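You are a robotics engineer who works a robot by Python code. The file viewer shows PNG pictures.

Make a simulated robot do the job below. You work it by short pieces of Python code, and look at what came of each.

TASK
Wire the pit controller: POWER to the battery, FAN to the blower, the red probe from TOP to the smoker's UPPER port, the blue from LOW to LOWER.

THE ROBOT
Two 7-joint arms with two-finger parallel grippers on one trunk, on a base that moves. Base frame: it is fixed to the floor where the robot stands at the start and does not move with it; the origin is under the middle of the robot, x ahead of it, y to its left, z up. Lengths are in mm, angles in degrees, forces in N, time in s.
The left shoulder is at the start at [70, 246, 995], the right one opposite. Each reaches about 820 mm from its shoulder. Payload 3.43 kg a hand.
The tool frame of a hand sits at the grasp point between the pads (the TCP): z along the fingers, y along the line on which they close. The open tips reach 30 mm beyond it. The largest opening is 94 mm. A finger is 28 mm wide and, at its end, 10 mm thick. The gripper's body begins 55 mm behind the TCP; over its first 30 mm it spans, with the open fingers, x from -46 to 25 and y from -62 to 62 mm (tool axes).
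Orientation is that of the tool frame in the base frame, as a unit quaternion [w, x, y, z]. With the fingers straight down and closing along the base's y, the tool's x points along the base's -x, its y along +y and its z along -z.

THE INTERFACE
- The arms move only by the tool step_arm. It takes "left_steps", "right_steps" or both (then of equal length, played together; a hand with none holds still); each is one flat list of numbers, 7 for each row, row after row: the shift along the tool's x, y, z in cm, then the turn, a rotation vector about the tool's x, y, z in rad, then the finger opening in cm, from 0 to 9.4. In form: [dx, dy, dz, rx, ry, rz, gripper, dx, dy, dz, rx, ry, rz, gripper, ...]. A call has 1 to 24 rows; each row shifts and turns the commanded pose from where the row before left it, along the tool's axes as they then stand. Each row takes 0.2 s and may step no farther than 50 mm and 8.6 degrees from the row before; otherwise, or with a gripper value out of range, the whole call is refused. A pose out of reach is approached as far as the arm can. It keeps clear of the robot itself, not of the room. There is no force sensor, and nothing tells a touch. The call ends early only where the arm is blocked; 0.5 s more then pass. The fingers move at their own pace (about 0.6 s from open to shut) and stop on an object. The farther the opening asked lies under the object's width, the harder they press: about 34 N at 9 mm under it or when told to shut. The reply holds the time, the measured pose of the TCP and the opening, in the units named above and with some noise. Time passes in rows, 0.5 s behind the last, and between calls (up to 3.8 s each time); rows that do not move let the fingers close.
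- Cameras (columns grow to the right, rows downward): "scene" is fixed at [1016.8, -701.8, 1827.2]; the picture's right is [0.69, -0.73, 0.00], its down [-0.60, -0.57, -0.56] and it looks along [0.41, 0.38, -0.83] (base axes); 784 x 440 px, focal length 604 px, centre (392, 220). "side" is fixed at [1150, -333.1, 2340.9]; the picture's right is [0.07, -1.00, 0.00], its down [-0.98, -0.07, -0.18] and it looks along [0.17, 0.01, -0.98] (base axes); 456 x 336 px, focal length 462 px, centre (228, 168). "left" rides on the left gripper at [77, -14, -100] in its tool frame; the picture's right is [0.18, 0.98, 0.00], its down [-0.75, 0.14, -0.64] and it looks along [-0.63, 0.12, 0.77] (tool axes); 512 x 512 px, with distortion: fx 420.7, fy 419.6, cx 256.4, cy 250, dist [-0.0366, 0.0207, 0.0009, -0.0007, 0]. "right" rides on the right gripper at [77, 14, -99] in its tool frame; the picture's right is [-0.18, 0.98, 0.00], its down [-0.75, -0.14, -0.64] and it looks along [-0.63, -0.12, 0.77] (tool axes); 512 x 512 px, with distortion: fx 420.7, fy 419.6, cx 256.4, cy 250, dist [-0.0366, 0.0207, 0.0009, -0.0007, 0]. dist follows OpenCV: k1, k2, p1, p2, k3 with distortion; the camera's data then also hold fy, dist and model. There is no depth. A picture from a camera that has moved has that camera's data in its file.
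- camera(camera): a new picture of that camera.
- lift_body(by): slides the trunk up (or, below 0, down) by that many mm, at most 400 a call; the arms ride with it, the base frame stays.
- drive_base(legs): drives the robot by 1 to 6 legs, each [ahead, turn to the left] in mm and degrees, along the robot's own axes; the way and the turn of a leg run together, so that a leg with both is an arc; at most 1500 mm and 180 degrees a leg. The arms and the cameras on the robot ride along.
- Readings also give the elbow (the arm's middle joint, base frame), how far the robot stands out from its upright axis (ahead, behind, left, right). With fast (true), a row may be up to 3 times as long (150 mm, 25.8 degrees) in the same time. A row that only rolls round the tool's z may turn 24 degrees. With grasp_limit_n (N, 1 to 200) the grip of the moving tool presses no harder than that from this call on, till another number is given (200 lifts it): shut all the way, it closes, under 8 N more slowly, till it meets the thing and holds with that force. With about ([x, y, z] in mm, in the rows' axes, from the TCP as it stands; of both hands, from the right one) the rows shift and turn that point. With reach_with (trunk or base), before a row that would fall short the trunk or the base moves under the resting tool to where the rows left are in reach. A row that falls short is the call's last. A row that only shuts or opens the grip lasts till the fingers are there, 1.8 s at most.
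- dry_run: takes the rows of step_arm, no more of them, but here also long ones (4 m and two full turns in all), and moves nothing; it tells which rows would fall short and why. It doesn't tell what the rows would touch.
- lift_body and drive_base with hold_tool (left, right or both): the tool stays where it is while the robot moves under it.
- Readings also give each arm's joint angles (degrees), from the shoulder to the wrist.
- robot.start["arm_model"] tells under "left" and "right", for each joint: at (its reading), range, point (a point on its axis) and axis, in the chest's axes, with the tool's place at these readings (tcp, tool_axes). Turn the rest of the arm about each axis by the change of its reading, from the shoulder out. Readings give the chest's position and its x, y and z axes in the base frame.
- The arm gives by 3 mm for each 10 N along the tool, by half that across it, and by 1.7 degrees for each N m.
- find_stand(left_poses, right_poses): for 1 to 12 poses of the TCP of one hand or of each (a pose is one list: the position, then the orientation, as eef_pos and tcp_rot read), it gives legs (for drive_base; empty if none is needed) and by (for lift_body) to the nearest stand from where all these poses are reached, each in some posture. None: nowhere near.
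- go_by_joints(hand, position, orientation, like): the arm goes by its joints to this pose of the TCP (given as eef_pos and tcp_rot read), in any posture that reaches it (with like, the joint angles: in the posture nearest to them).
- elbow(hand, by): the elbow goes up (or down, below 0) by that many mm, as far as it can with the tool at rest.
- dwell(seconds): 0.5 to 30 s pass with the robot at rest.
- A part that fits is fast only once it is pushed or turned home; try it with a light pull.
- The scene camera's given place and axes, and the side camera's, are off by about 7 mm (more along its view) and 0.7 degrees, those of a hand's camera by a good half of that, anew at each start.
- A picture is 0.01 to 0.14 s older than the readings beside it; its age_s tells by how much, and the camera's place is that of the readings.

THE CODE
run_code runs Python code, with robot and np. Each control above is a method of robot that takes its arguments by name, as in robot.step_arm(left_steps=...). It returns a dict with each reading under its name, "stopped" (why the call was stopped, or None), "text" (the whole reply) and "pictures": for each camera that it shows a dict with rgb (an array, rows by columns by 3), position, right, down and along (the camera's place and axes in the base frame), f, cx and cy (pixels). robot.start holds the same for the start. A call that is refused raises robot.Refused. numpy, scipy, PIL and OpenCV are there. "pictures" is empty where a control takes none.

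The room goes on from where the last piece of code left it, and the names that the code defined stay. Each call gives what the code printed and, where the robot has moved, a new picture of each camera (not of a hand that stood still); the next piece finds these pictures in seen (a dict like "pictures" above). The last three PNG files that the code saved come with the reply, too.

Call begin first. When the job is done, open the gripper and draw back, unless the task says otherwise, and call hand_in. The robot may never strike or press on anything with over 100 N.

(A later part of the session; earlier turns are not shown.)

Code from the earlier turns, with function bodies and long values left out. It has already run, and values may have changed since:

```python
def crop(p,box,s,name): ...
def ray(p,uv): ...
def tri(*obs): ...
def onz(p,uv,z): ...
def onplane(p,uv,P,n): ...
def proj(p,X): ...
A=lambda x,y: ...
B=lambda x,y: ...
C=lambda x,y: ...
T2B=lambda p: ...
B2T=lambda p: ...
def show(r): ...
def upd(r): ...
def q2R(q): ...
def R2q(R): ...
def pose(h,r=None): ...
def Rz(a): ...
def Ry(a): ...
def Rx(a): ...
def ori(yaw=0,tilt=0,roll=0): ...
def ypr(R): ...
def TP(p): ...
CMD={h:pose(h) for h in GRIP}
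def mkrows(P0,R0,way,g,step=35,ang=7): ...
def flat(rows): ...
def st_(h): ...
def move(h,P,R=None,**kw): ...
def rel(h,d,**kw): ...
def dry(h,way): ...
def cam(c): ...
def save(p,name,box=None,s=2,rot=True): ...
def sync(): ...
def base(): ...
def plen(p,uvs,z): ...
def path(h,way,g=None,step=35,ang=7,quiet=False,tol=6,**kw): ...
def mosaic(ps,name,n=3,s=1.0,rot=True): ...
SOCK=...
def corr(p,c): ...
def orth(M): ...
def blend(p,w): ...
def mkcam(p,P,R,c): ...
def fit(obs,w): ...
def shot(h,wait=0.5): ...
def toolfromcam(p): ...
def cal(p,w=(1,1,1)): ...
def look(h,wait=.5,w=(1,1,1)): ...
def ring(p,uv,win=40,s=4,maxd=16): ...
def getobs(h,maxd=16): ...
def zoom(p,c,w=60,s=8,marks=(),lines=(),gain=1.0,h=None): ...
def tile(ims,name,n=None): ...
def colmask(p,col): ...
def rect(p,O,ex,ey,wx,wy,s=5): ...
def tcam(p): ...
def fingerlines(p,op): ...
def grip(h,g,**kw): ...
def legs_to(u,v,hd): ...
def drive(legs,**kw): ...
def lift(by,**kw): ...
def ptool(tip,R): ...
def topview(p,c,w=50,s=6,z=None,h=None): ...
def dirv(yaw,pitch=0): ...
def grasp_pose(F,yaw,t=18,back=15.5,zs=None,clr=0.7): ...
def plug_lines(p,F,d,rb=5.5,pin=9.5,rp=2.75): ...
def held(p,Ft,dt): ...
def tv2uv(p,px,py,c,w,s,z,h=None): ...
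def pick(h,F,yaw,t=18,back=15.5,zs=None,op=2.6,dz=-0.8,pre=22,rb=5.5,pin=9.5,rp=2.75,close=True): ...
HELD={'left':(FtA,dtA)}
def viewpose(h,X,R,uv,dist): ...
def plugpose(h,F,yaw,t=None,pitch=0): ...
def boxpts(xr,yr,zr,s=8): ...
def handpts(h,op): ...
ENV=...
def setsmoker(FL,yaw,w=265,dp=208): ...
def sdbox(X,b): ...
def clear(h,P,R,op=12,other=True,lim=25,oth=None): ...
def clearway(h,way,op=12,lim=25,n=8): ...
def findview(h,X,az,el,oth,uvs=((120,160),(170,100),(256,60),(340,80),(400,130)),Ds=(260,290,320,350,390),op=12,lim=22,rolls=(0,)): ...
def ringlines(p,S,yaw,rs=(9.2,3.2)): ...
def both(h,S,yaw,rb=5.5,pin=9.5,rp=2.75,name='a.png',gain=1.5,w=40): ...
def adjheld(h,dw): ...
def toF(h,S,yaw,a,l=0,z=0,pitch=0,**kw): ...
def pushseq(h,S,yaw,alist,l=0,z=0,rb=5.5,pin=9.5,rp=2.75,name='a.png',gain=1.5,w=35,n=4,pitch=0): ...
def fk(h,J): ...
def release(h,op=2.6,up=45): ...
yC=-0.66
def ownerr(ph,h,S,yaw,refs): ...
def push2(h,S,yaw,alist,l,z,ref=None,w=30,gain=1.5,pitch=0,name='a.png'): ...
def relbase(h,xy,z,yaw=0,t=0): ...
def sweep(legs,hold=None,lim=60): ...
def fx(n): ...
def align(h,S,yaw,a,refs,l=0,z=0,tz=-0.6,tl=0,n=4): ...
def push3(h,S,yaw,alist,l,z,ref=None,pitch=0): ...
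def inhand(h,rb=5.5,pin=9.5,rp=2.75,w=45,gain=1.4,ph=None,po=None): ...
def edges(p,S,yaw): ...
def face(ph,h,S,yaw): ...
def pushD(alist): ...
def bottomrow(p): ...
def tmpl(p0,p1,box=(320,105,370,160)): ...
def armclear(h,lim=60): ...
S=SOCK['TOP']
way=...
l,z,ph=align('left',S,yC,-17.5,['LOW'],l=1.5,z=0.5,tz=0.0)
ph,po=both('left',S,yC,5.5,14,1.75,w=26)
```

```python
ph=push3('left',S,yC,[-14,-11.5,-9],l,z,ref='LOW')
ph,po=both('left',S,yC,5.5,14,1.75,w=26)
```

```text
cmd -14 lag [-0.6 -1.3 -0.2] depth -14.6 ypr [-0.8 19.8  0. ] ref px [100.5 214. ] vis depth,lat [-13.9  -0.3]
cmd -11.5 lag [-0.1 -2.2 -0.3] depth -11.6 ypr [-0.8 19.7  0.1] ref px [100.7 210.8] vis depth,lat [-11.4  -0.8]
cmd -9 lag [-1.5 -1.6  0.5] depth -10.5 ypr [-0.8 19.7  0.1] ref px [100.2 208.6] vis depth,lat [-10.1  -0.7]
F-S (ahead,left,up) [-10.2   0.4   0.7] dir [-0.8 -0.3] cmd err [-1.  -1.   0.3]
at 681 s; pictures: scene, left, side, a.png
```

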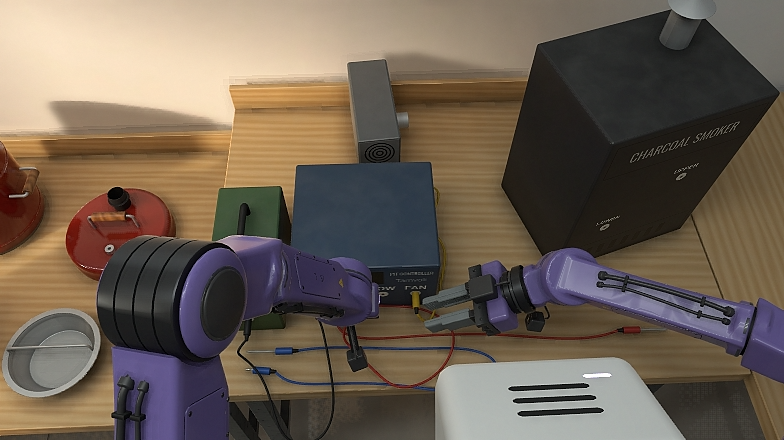

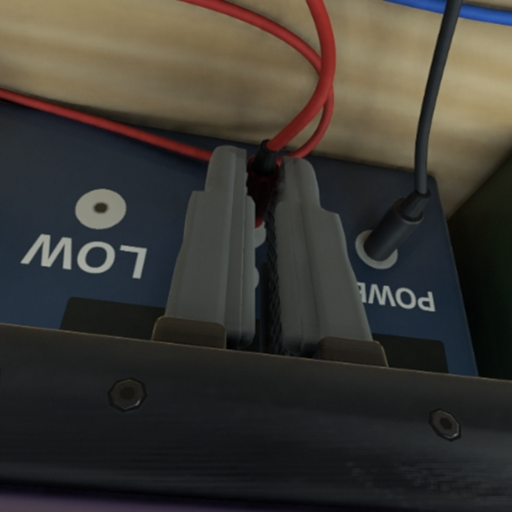

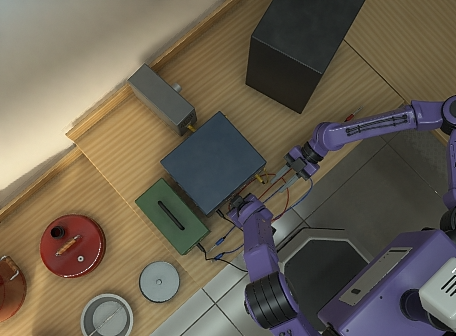

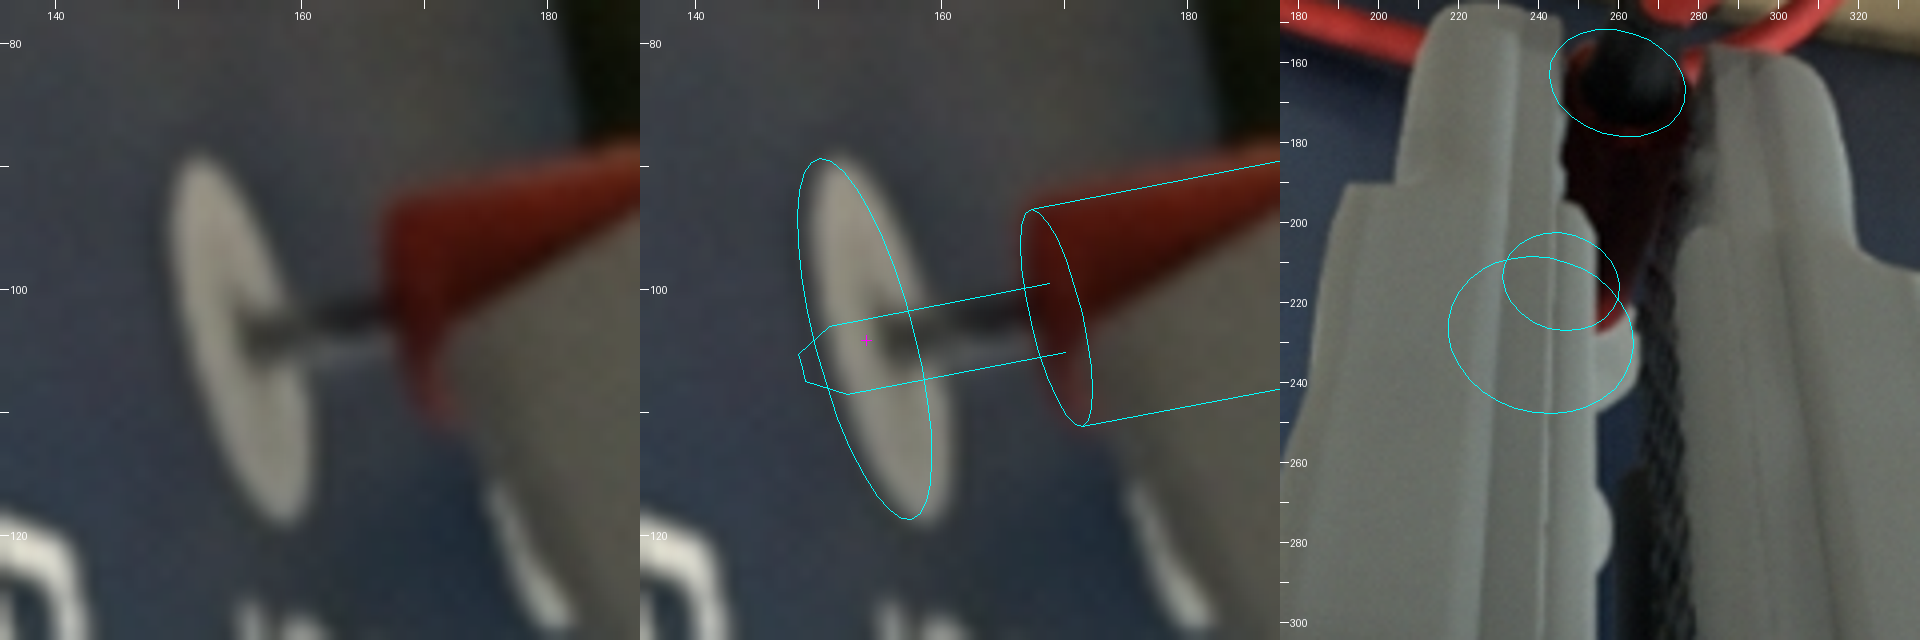

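```python
ph=push3('left',S,yC,[-6.5,-4,-2,0,1.5],l+0.3,z,ref='LOW')
ph,po=both('left',S,yC,5.5,14,1.75,w=26)
```

```text
cmd -6.5 lag [-1.5 -2.2 -0.3] depth -8.0 ypr [-0.9 19.7 -0. ] ref px [ 99.2 204.6] vis depth,lat [-7.5 -0.7]
cmd -4 lag [-2.5 -2.5  0.4] depth -6.5 ypr [-0.9 19.6  0. ] ref px [ 98.9 203.3] vis depth,lat [-6.6 -0.7]
cmd -2 lag [-4.2 -2.4 -0.5] depth -6.2 ypr [-0.9 19.5 -0. ] ref px [ 98.5 201.6] vis depth,lat [-5.5 -0.7]
cmd 0 lag [-5.6 -2.3  0.2] depth -5.6 ypr [-0.9 19.4 -0. ] ref px [ 98.3 200.5] vis depth,lat [-4.9 -0.7]
cmd 1.5 lag [-4.5 -1.8 -0.7] depth -3.0 ypr [-0.8 19.4 -0. ] ref px [ 97.2 196.1] vis depth,lat [-2.4 -0.7]
F-S (ahead,left,up) [-1.7  0.5 -0.2] dir [-0.8 -0.6] cmd err [-3.  -1.1 -0.5]
at 687 s; pictures: scene, left, side, a.png
```

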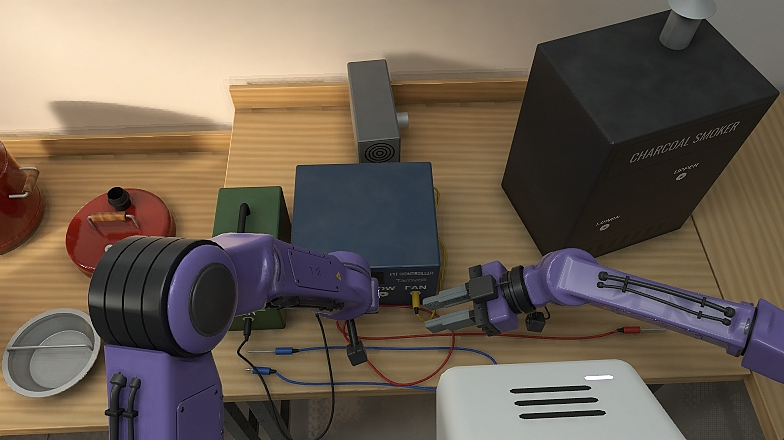

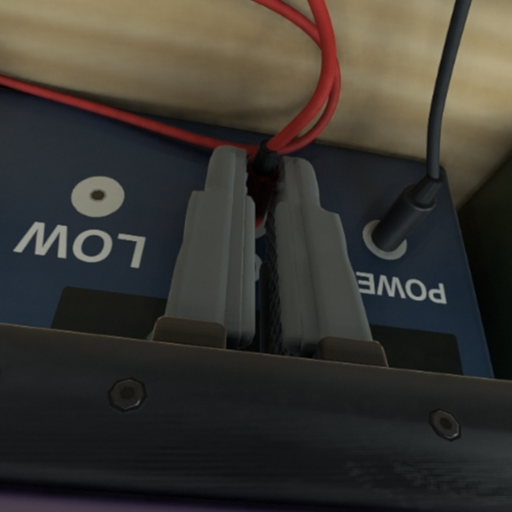

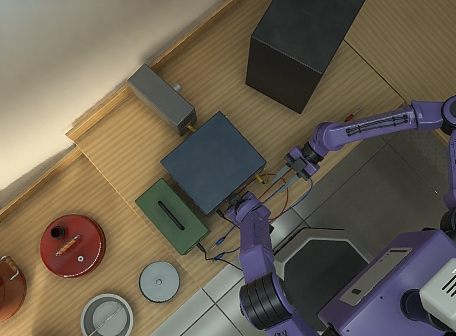

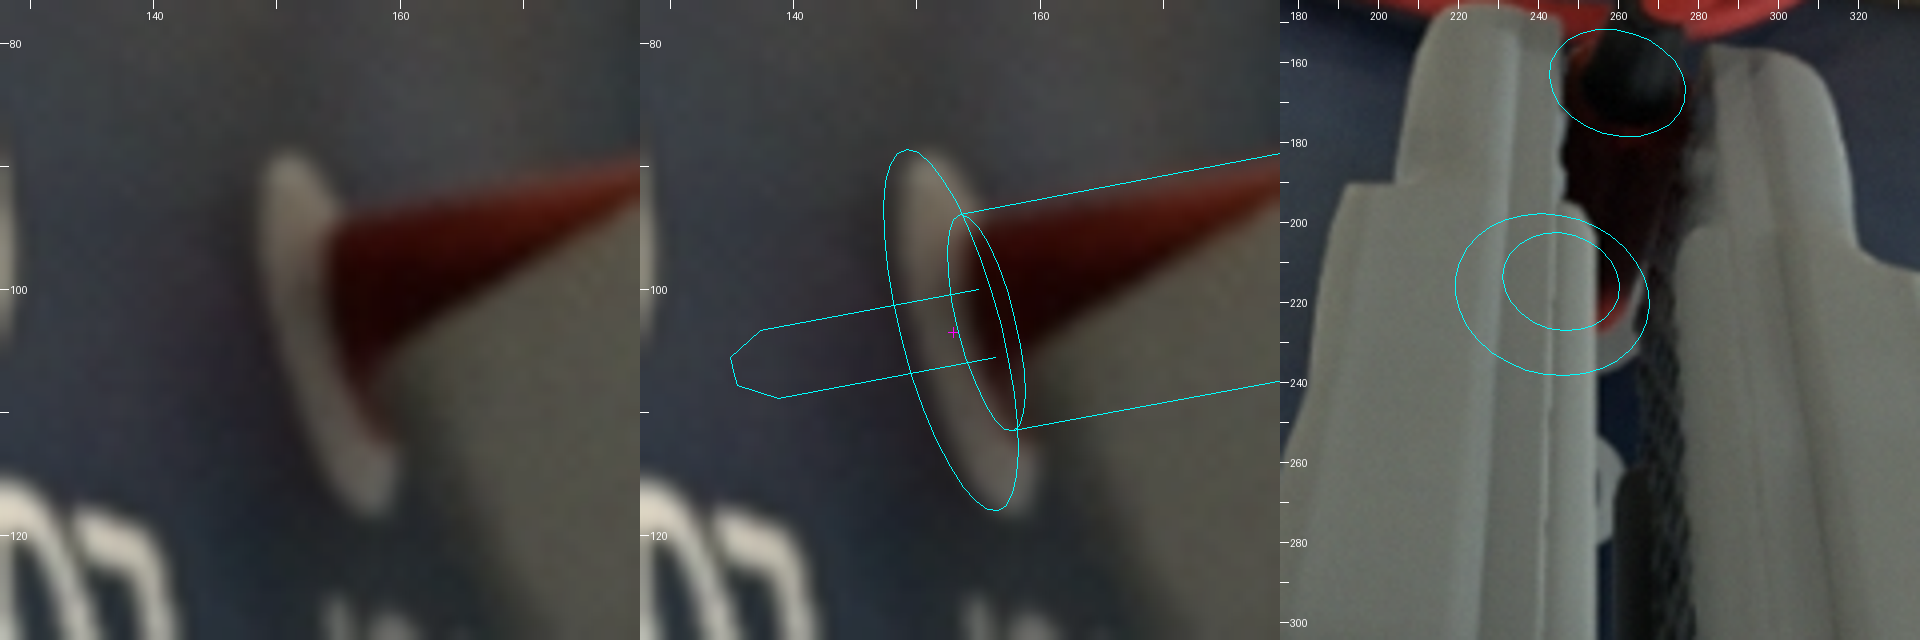

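```python
ph=push3('left',S,yC,[3,4.5,6],l+0.3,z,ref='LOW')
ph,po=both('left',S,yC,5.5,14,1.75,w=26)
```

```text
cmd 3 lag [-5.8 -1.8 -0.1] depth -2.8 ypr [-0.9 19.4  0. ] ref px [ 97.1 195.6] vis depth,lat [-1.9 -0.7]
cmd 4.5 lag [-5.4 -2.4  1.1] depth -0.9 ypr [-0.9 19.5  0. ] ref px [ 96.6 193.6] vis depth,lat [-0.8 -0.7]
cmd 6 lag [-6.3 -2.3  0.6] depth -0.3 ypr [-0.9 19.3  0.1] ref px [ 96.6 193.7] vis depth,lat [-0.7 -0.7]
F-S (ahead,left,up) [1.5 0.2 0.6] dir [-0.9 -0.7] cmd err [-4.2 -1.5  0.4]
at 691 s; pictures: scene, side, a.png
```

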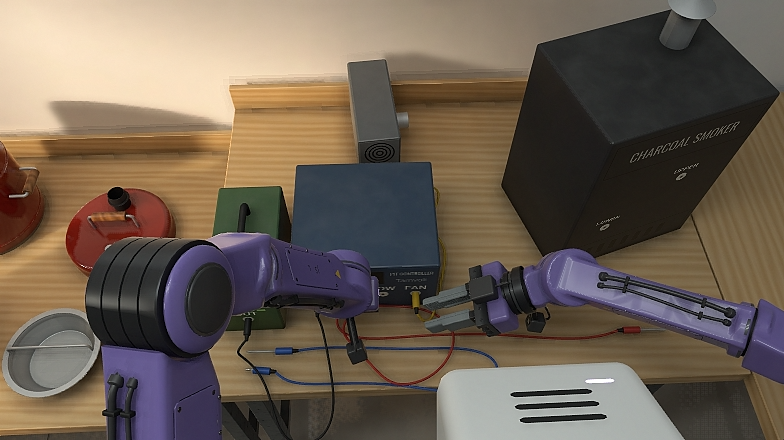

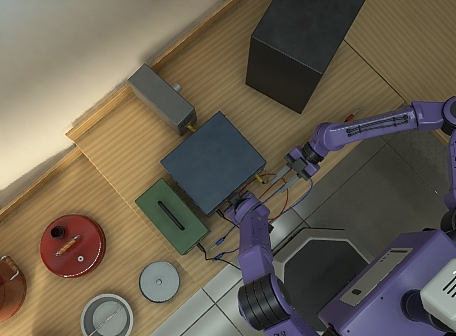

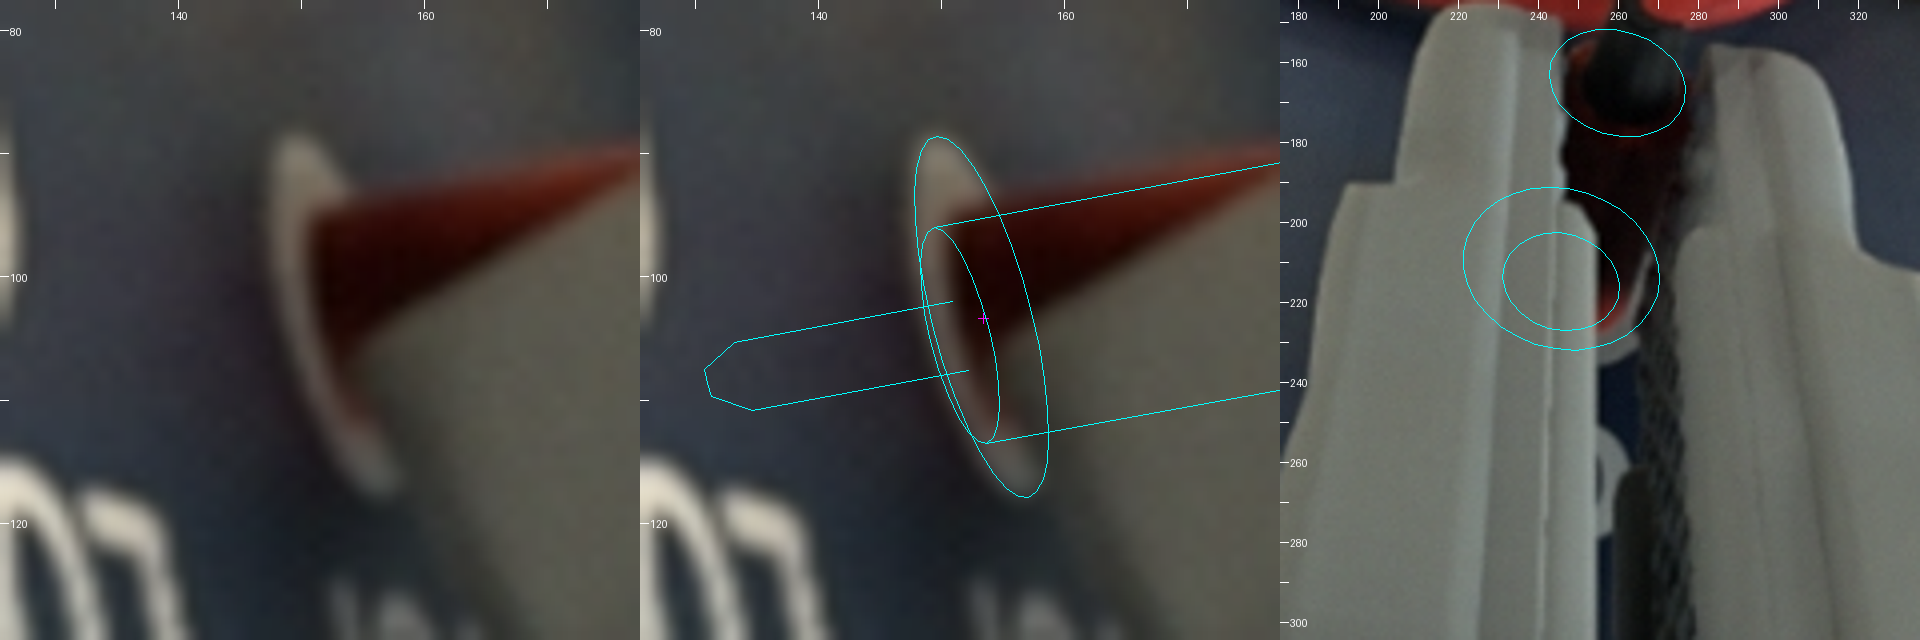

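```python
ph=push3('left',S,yC,[7.5,3,-0.5,-3,-0.7],l+0.3,z,ref='LOW')
ph,po=both('left',S,yC,5.5,14,1.75,w=26)
```

```text
cmd 7.5 lag [-7.7 -2.3  0.6] depth -0.2 ypr [-0.9 19.2  0. ] ref px [ 96.6 193.6] vis depth,lat [-0.8 -0.7]
cmd 3 lag [-3.9 -2.4  0.7] depth -0.9 ypr [-0.9 19.5  0. ] ref px [ 96.5 193.6] vis depth,lat [-0.8 -0.7]
cmd -0.5 lag [-0.9 -1.9  0.6] depth -1.4 ypr [-0.9 19.7 -0. ] ref px [ 96.6 193.5] vis depth,lat [-0.8 -0.7]
cmd -3 lag [ 1.4 -2.2 -0.9] depth -1.6 ypr [-0.9 19.9 -0. ] ref px [ 96.5 193.6] vis depth,lat [-0.8 -0.6]
cmd -0.7 lag [-1.2 -2.1 -0.2] depth -1.9 ypr [-0.9 19.8 -0. ] ref px [ 96.4 193.9] vis depth,lat [-0.9 -0.6]
F-S (ahead,left,up) [-1.6  0.3  0.3] dir [-0.9 -0.2] cmd err [-0.8 -1.4 -0.1]
at 697 s; pictures: scene, side, a.png
```

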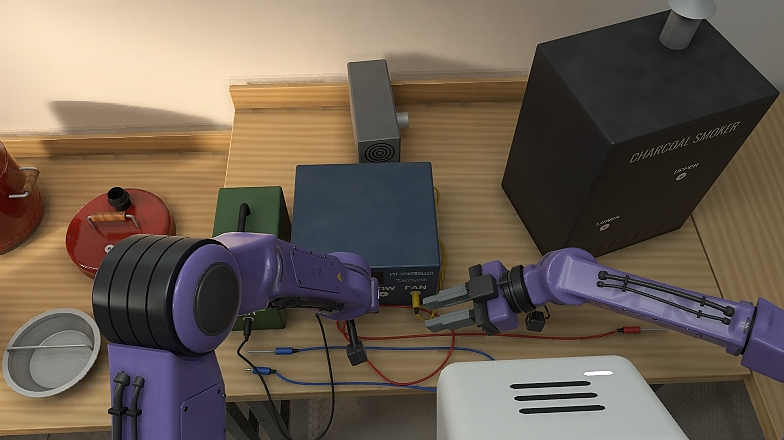

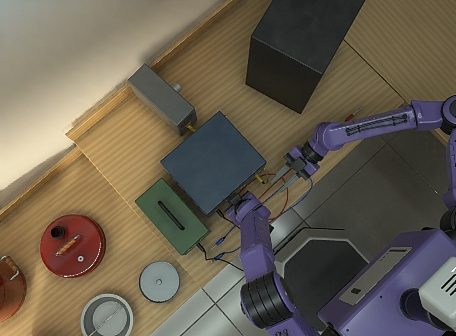

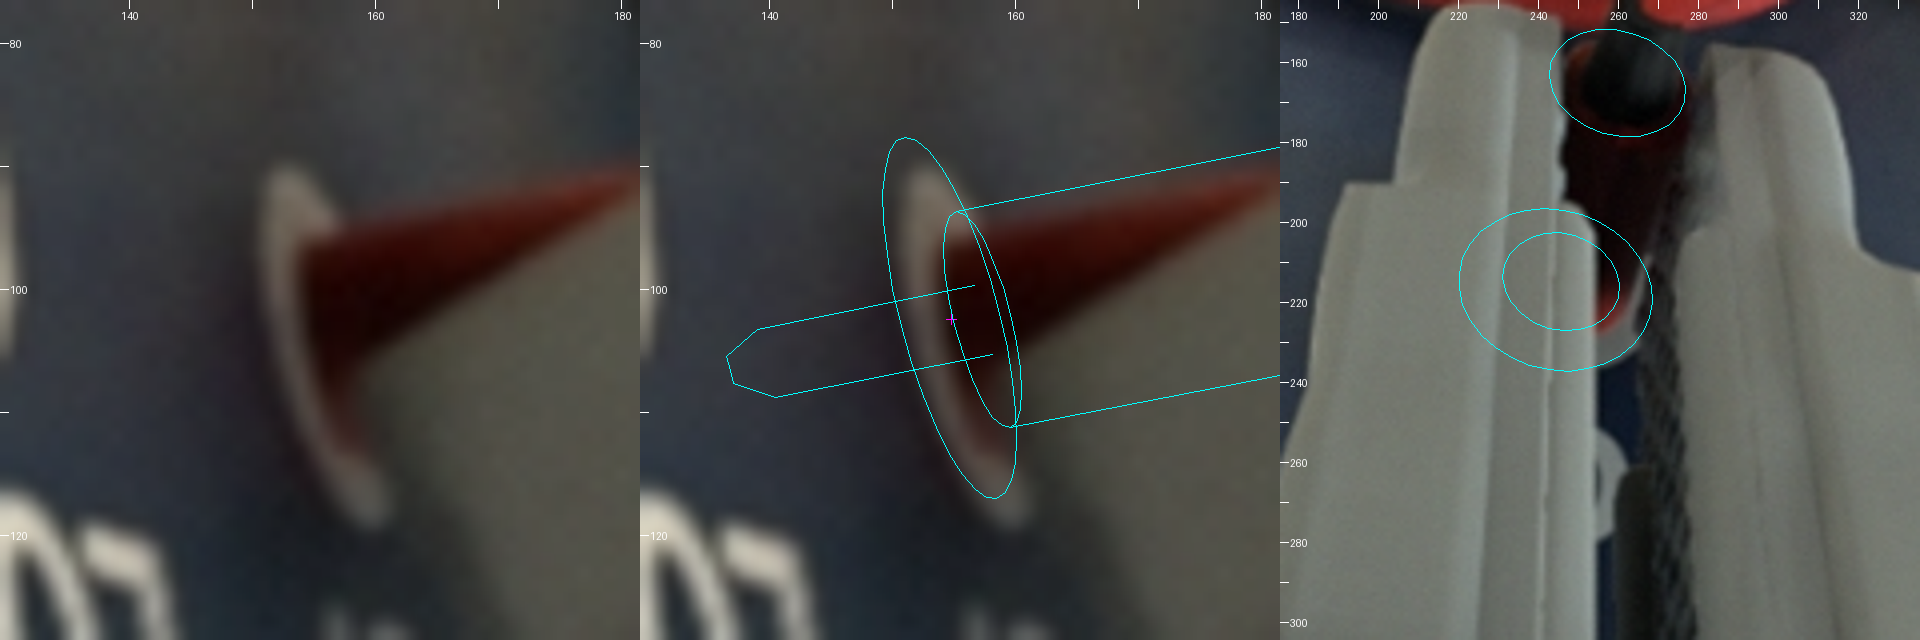

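```python
toF('left',S,yC,-0.3,l-0.3,z,quiet=True)
release('left',2.6,50)
pr=look('right');pl=look('left')
tile([zoom(pr,proj(pr,S+[-12,0,0]),45,9,gain=1.4),zoom(pl,proj(pl,S+[-12,0,0]),135,3,gain=1.2)],'a.png')
```

```text
left opening 26.3 None
at 701 s; pictures: scene, left, side, a.png
```

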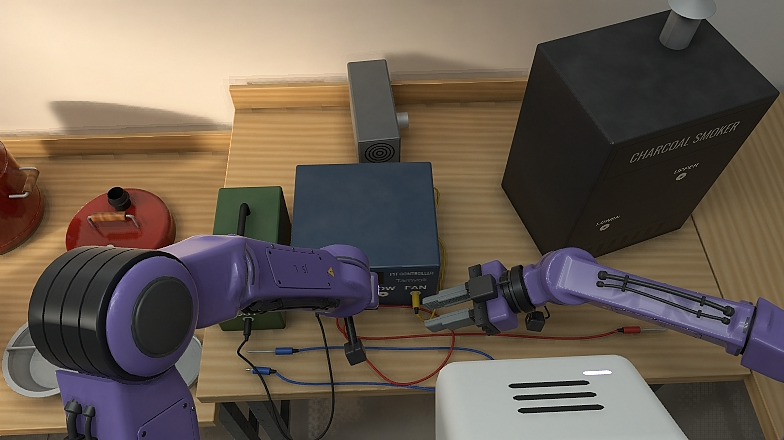

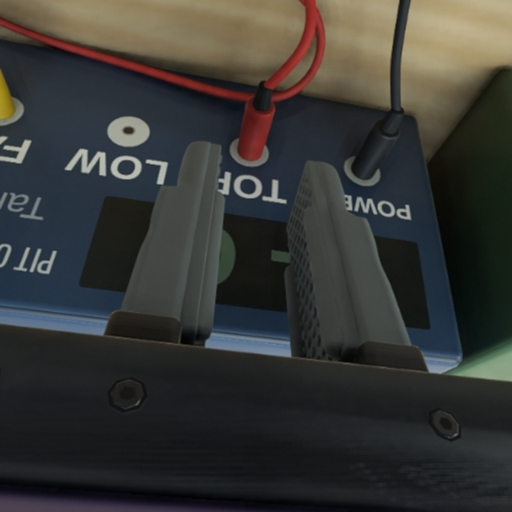

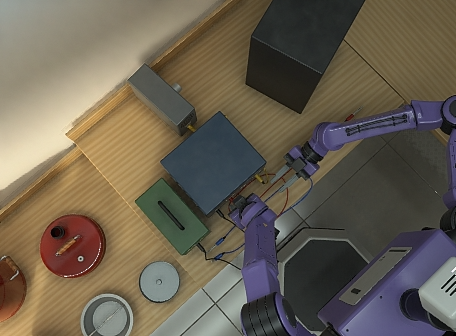

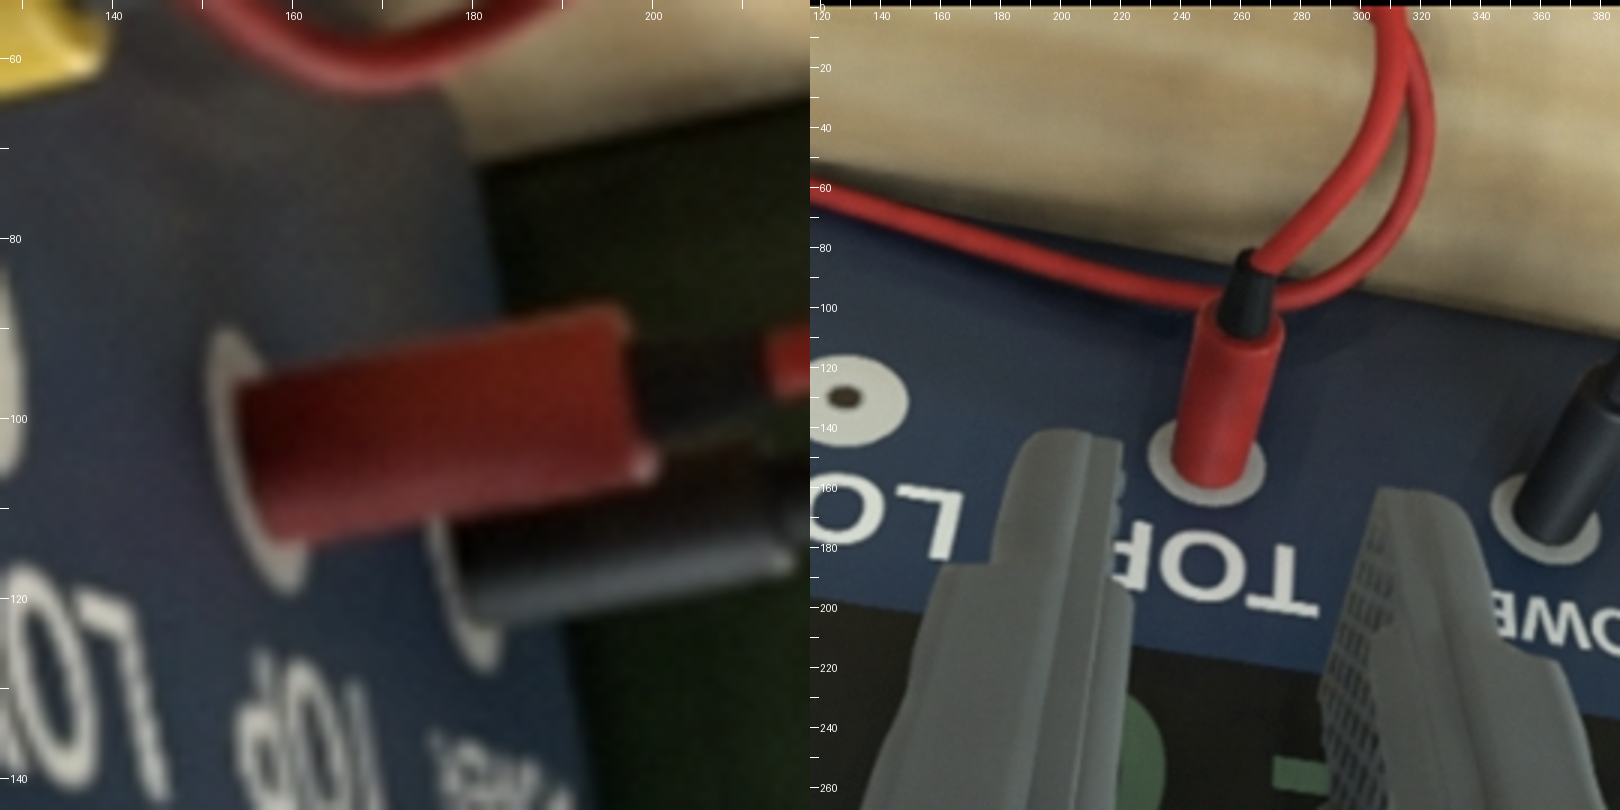

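```python
ENV['plugTOP']=([649,-1173.3,910],[22,6,6],0)
move('left',np.array([560,-1150,1080.]),ori(0,20),step=25)
LO=np.array([749,-1607,975.]);UP=np.array([785,-1715,1062.])
sc=fx('scene')
print(onplane(sc,(604,228),np.array([726,-1541,900.]),dirv(18.3)),onplane(sc,(681,176.5),np.array([726,-1541,900.]),dirv(18.3)))
views=[]
for X,az,el in((UP,50,-25),(UP,18,-15),(UP,-15,-30),(LO,-15,-30),(LO,18,-20),(LO,52,-25)):
    r=findview('right',X,az,el,CMD['left'],uvs=((256,80),),Ds=(200,220,240,260,290,320),op=26,lim=30);print(az,el,r)
    if r: views.append((r[0][2],ori(*r[0][3])))
way=[(np.array([570,-1480,1080.]),ori(70,45))]+views
print(clearway('right',way,op=26,lim=30));dry('right',way[:4])
```

```text
left P [  560.5 -1151.7  1078.2] ypr [-0.  19.9 -0. ] err [ 0.5 -1.7 -1.8] open 26.3 J [163.3, 18.8, 29.1, 132.2, -49.0, -42.4, 80.3] chest 1209.0 t 702.5 stopped None
[  748.3 -1608.4   965.9] [  783.6 -1715.3  1057. ]
50 -25 [(240, (256, 80), array([  730.6, -1785.2,  1153.2]), (np.float64(54.1), np.float64(47.6), 0))]
18 -15 [(220, (256, 80), array([  706.5, -1744.8,  1131.2]), (np.float64(21.9), np.float64(57.6), 0))]
-15 -30 [(260, (256, 80), array([  689.8, -1692.8,  1170.6]), (np.float64(-10.7), np.float64(42.6), 0))]
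-15 -30 [(240, (256, 80), array([  670.5, -1589.2,  1073.6]), (np.float64(-10.7), np.float64(42.6), 0))]
18 -20 [(220, (256, 80), array([  676.4, -1634.6,  1051.2]), (np.float64(22.0), np.float64(52.6), 0))]
52 -25 [(240, (256, 80), array([  697.1, -1679.1,  1066.2]), (np.float64(56.1), np.float64(47.6), 0))]
{}
every row is in reach
at 702 s; pictures: scene, left, side
```

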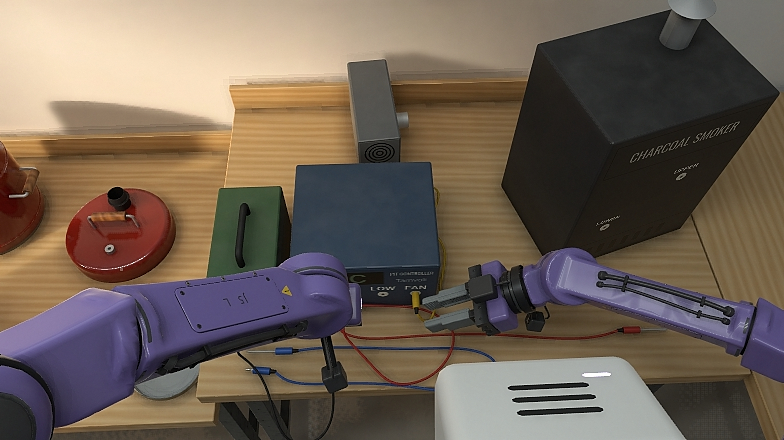

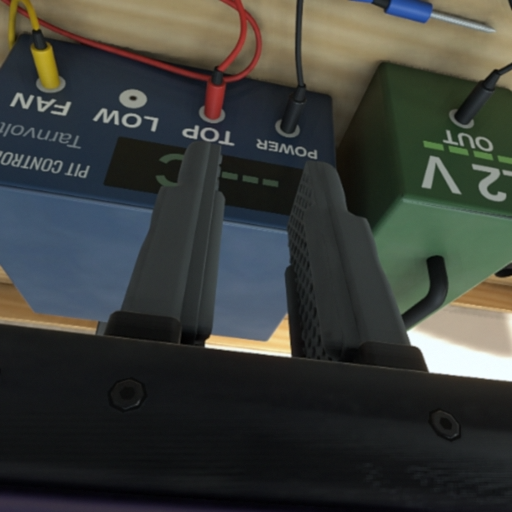

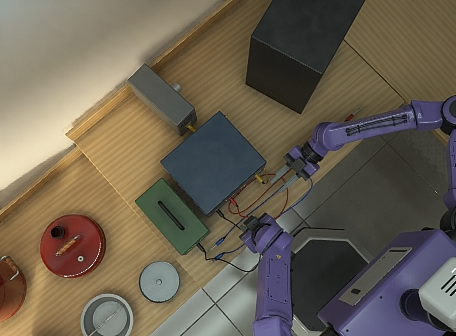

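```python
LO=np.array([748.3,-1608.4,968.]);UP=np.array([783.6,-1715.3,1058.])
path('right',[(np.array([580,-1400,1050.]),ori(80,52)),(np.array([600,-1580,1080.]),ori(62,48))],step=30,quiet=True);armclear('right')
PV=[]
for P,R in views[::-1]:
    P=P-R[:,2]*8
    print(clearway('right',[(P,R)],op=26,lim=28))
    move('right',P,R,step=25,quiet=True);armclear('right');PV.append(look('right',0.8))
st_('right')
mosaic(PV,'a.png',3,1.2)
```

```text
right elbow [  220.8 -1824.5  1201.2] {}
{}
right elbow [  281.7 -1818.2  1221.6] {}
{}
right elbow [  221.9 -1825.3  1199.2] {}
{}
right elbow [  305.6 -1808.   1232.1] {}
{}
right elbow [  268.1 -1822.2  1231.5] {}
{}
right elbow [  216.9 -1824.3  1202.3] {}
{}
right elbow [  328.6 -1797.3  1247.5] {}
right P [  727.4 -1790.1  1157.8] ypr [53.9 47.6 -0.1] err [ 0.3 -0.1 -0.8] open 25.8 J [113.1, 70.3, 70.4, 57.8, -12.7, -93.0, -42.3] chest 1208.3 t 720.2 stopped None
at 720 s; pictures: scene, right, side, a.png
```

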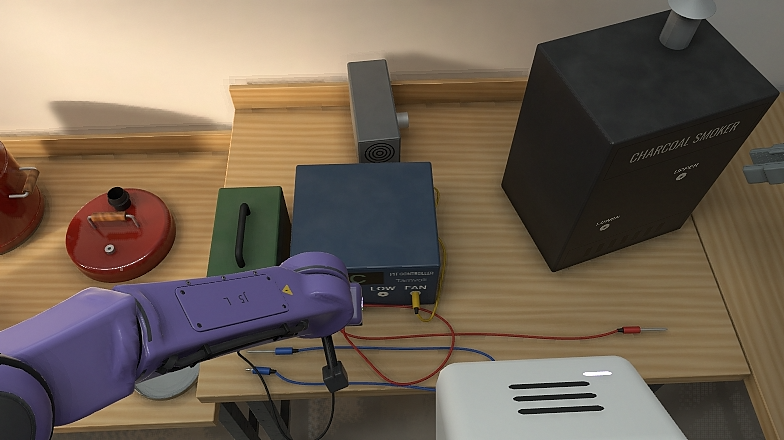

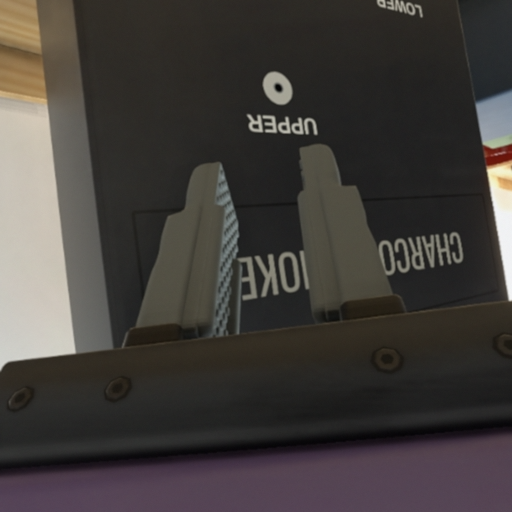

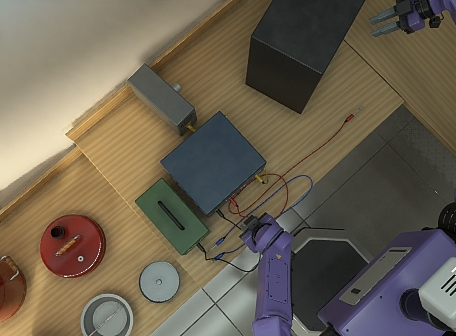

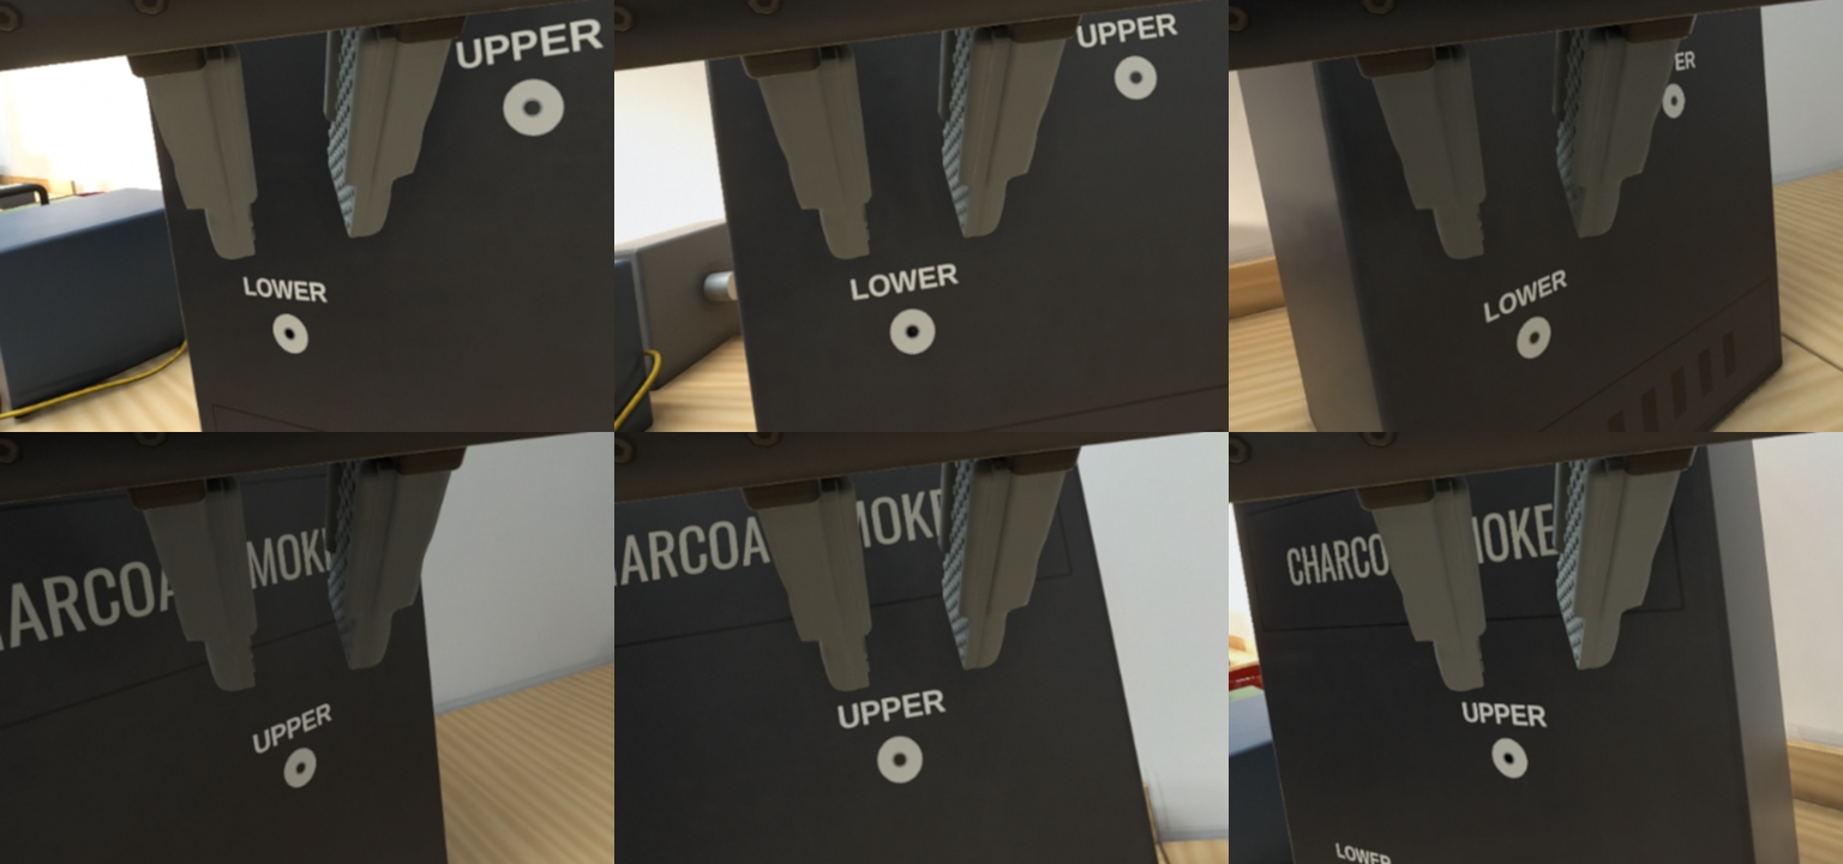

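```python
OBS={}
for n,X in(('LOWER',LO),('UPPER',UP)):
    obs=[]
    for i,p in enumerate(PV):
        b=ring(p,proj(p,X),win=50,maxd=32)
        if b is None:
            continue
        b=ring(p,b[0],win=45);obs.append((p,b[0]));print(n,i,b)
    OBS[n]=obs;Xn,res=tri(*obs);SOCK[n]=Xn;print(n,Xn,res)
d=SOCK['UPPER']-SOCK['LOWER'];print(d,np.degrees(np.arctan2(d[1],d[0]))+90,np.linalg.norm(d[:2]))
```

```text
LOWER 0 (array([269.3,  81.4]), 25.662296295166016, 35.0341796875, np.float64(0.0038244085676351403))
LOWER 1 (array([262.9,  83.2]), 36.8238639831543, 37.41883087158203, np.float64(0.00011701859779493688))
LOWER 2 (array([257.2,  78.1]), 25.518766403198242, 36.013553619384766, np.float64(0.015348093482480469))
LOWER [  742.4 -1604.8   980.5] [0.3, 0.6, 0.4]
UPPER 1 (array([ 77. , 294.7]), 34.40550994873047, 35.87025833129883, np.float64(0.007608677392589544))
UPPER 2 (array([140.7, 275.4]), 18.064517974853516, 28.02535057067871, np.float64(0.014569796627847869))
UPPER 3 (array([261.4,  79.7]), 24.24921417236328, 34.02035140991211, np.float64(0.007377495315824905))
UPPER 4 (array([273.4,  86.5]), 37.14035415649414, 38.51917266845703, np.float64(0.004755575175968269))
UPPER 5 (array([277.2,  87.7]), 26.24122428894043, 34.99663162231445, np.float64(0.0264723073655233))
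UPPER [  777.  -1709.6  1070.3] [0.3, 1.0, 0.2, 0.3, 0.6]
[  34.6 -104.8   89.8] 18.285812036123275 110.35180062834696
at 720 s; pictures: none, as the robot has not moved
```

```python
yS=18.3
c,hs,a=ENV['smoker'];ENV['smoker']=(np.array(c)-dirv(yS)*2.3,[106.3,137.5,178],18.3)
print(sdbox(np.array([SOCK['LOWER'],SOCK['UPPER']]),ENV['smoker']))
way=[(np.array([660,-1780,1130.]),ori(30,35)),(np.array([600,-1680,1000.]),ori(-30,20))]
print(clearway('right',way,op=26,lim=30));path('right',way,step=30);armclear('right')
Fp=np.array([604.7,-1665.5,866.5])
Pg,Rg=grasp_pose(Fp,-91,24);print(Pg)
dry('right',[(Pg+[0,0,60],Rg),(Pg,Rg)])
```

```text
[0.1 0.1]
{}
right P [  600.2 -1679.6   999. ] ypr [-30.1  20.   -0.2] err [ 0.2  0.4 -1. ] open 25.8 J [115.4, 85.8, 58.6, 122.8, -83.5, -91.4, 97.0] chest 1208.3 t 723.3 stopped None
right elbow [  257.4 -1823.3  1215.4] {}
[  605.2 -1637.8   894.8]
every row is in reach
at 723 s; pictures: scene, right, side
```

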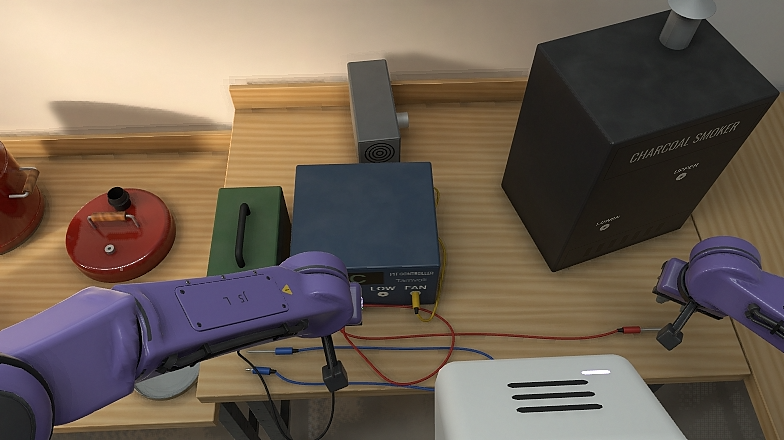

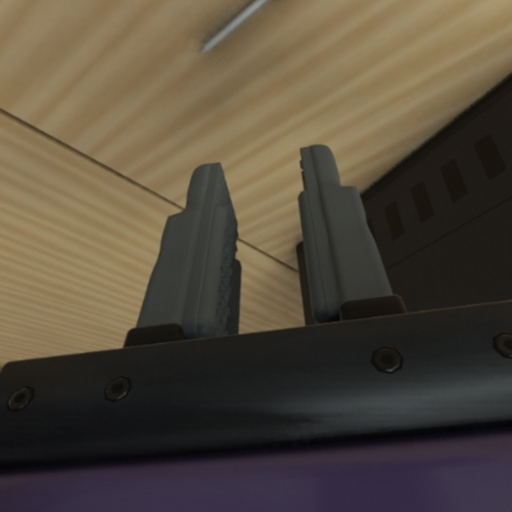

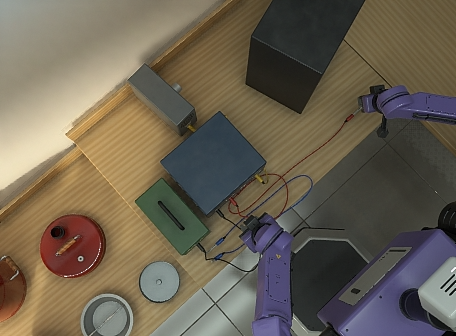

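```python
r=upd(robot.elbow(hand='right',by=120));CMD['right']=pose('right');st_('right')
way=[(Pg+[0,-15,60],Rg)]
print(clearway('right',way+[(Pg,Rg)],op=26,lim=40));dry('right',way+[(Pg,Rg)])
path('right',way,step=20);armclear('right')
p1=look('right')
move('right',Pg+[0,0,24],Rg,step=12);p2=look('right')
tile([zoom(p,proj(p,Fp+dirv(-91)*5),60,5,h=95,lines=plug_lines(p,Fp,dirv(-91),5.5,50,2),gain=1.4) for p in(p1,p2)],'a.png')
```

```text
right P [  600.  -1680.9   998.9] ypr [-30.1  19.9  -0.1] err [0. 0. 0.] open 25.8 J [162.2, 62.4, 2.2, 122.7, -79.8, -64.6, 93.0] chest 1208.4 t 725.4 stopped None
{'finger-table': 0.7}
every row is in reach
right P [  605.7 -1650.3   955.3] ypr [-91.   24.4   0.2] err [0.5 2.5 0.5] open 25.8 J [136.9, 33.1, 13.7, 110.8, -60.4, -68.4, 159.9] chest 1208.4 t 727.6 stopped None
right elbow [  398.6 -1686.9  1366.6] {}
right P [  605.2 -1636.9   918.8] ypr [-90.9  24.4   0.2] err [ 0.   0.9 -0. ] open 25.8 J [130.3, 29.2, 14.6, 108.9, -63.2, -63.7, 163.1] chest 1208.4 t 729.3 stopped None
at 730 s; pictures: scene, right, side, a.png
```

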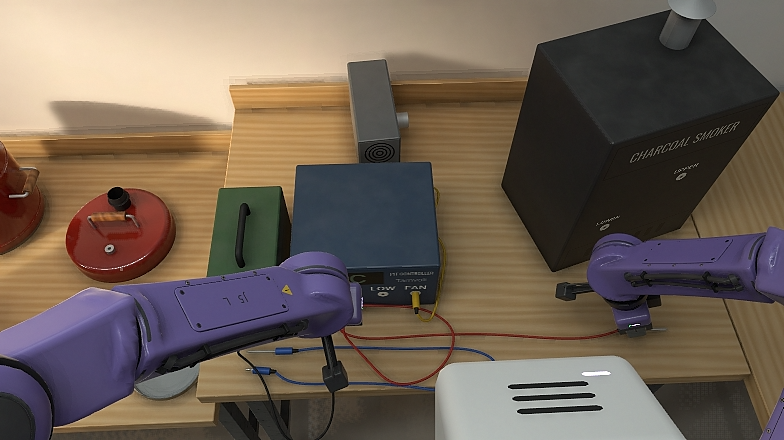

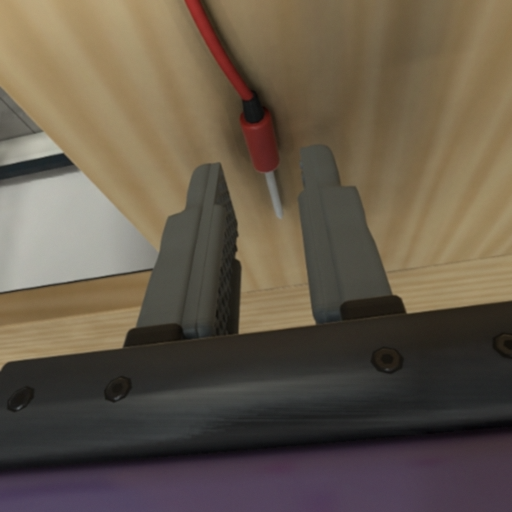

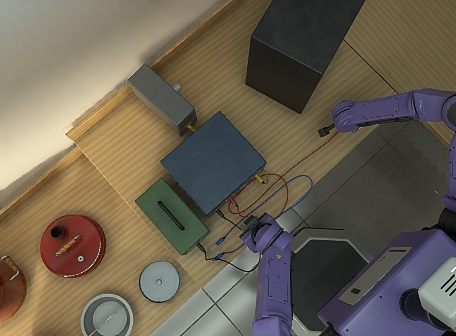

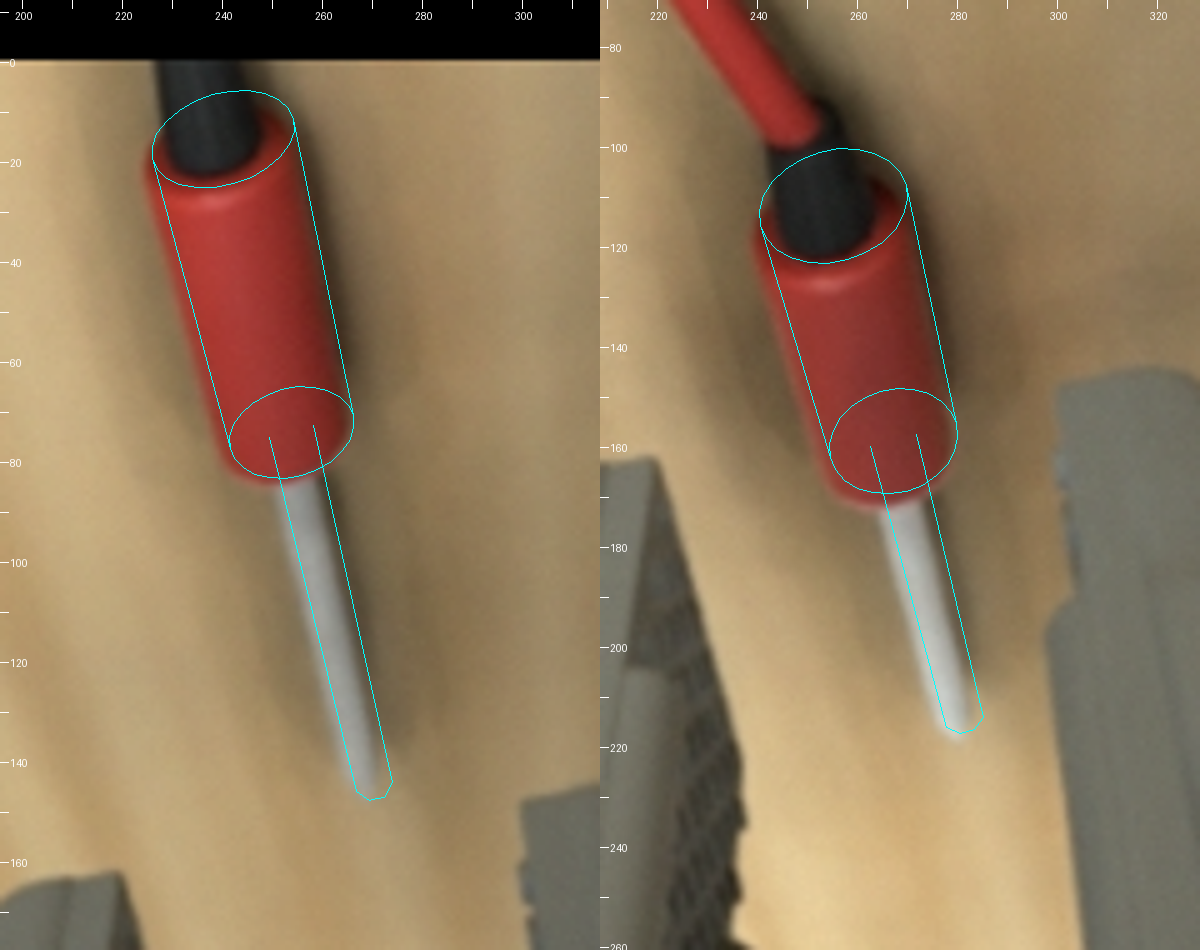

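```python
Fp=np.array([604.0,-1666.5,866.5])
HELD['right']=pick('right',Fp,-91,t=24,rb=5.5,pin=50,rp=2)
print(HELD['right'])
```

```text
pre err [-0.5  1.2  0.4]
at grasp [ 0.7  0.  -0.3] [-90.9  24.1   0.1]
Ft [-13.8  -0.8  36.9]
right opening 10.2 None
right P [  604.5 -1639.    923.7] ypr [-91.   24.2   0.1] err [-0.3  0.6  0. ] open 10.2 J [130.9, 30.7, 15.1, 109.4, -63.6, -65.1, 163.2] chest 1208.1 t 734.7 stopped None
(array([-13.8,   0. ,  36.9]), array([-0.9,  0. ,  0.4]))
at 735 s; pictures: scene, right, side, a.png
```

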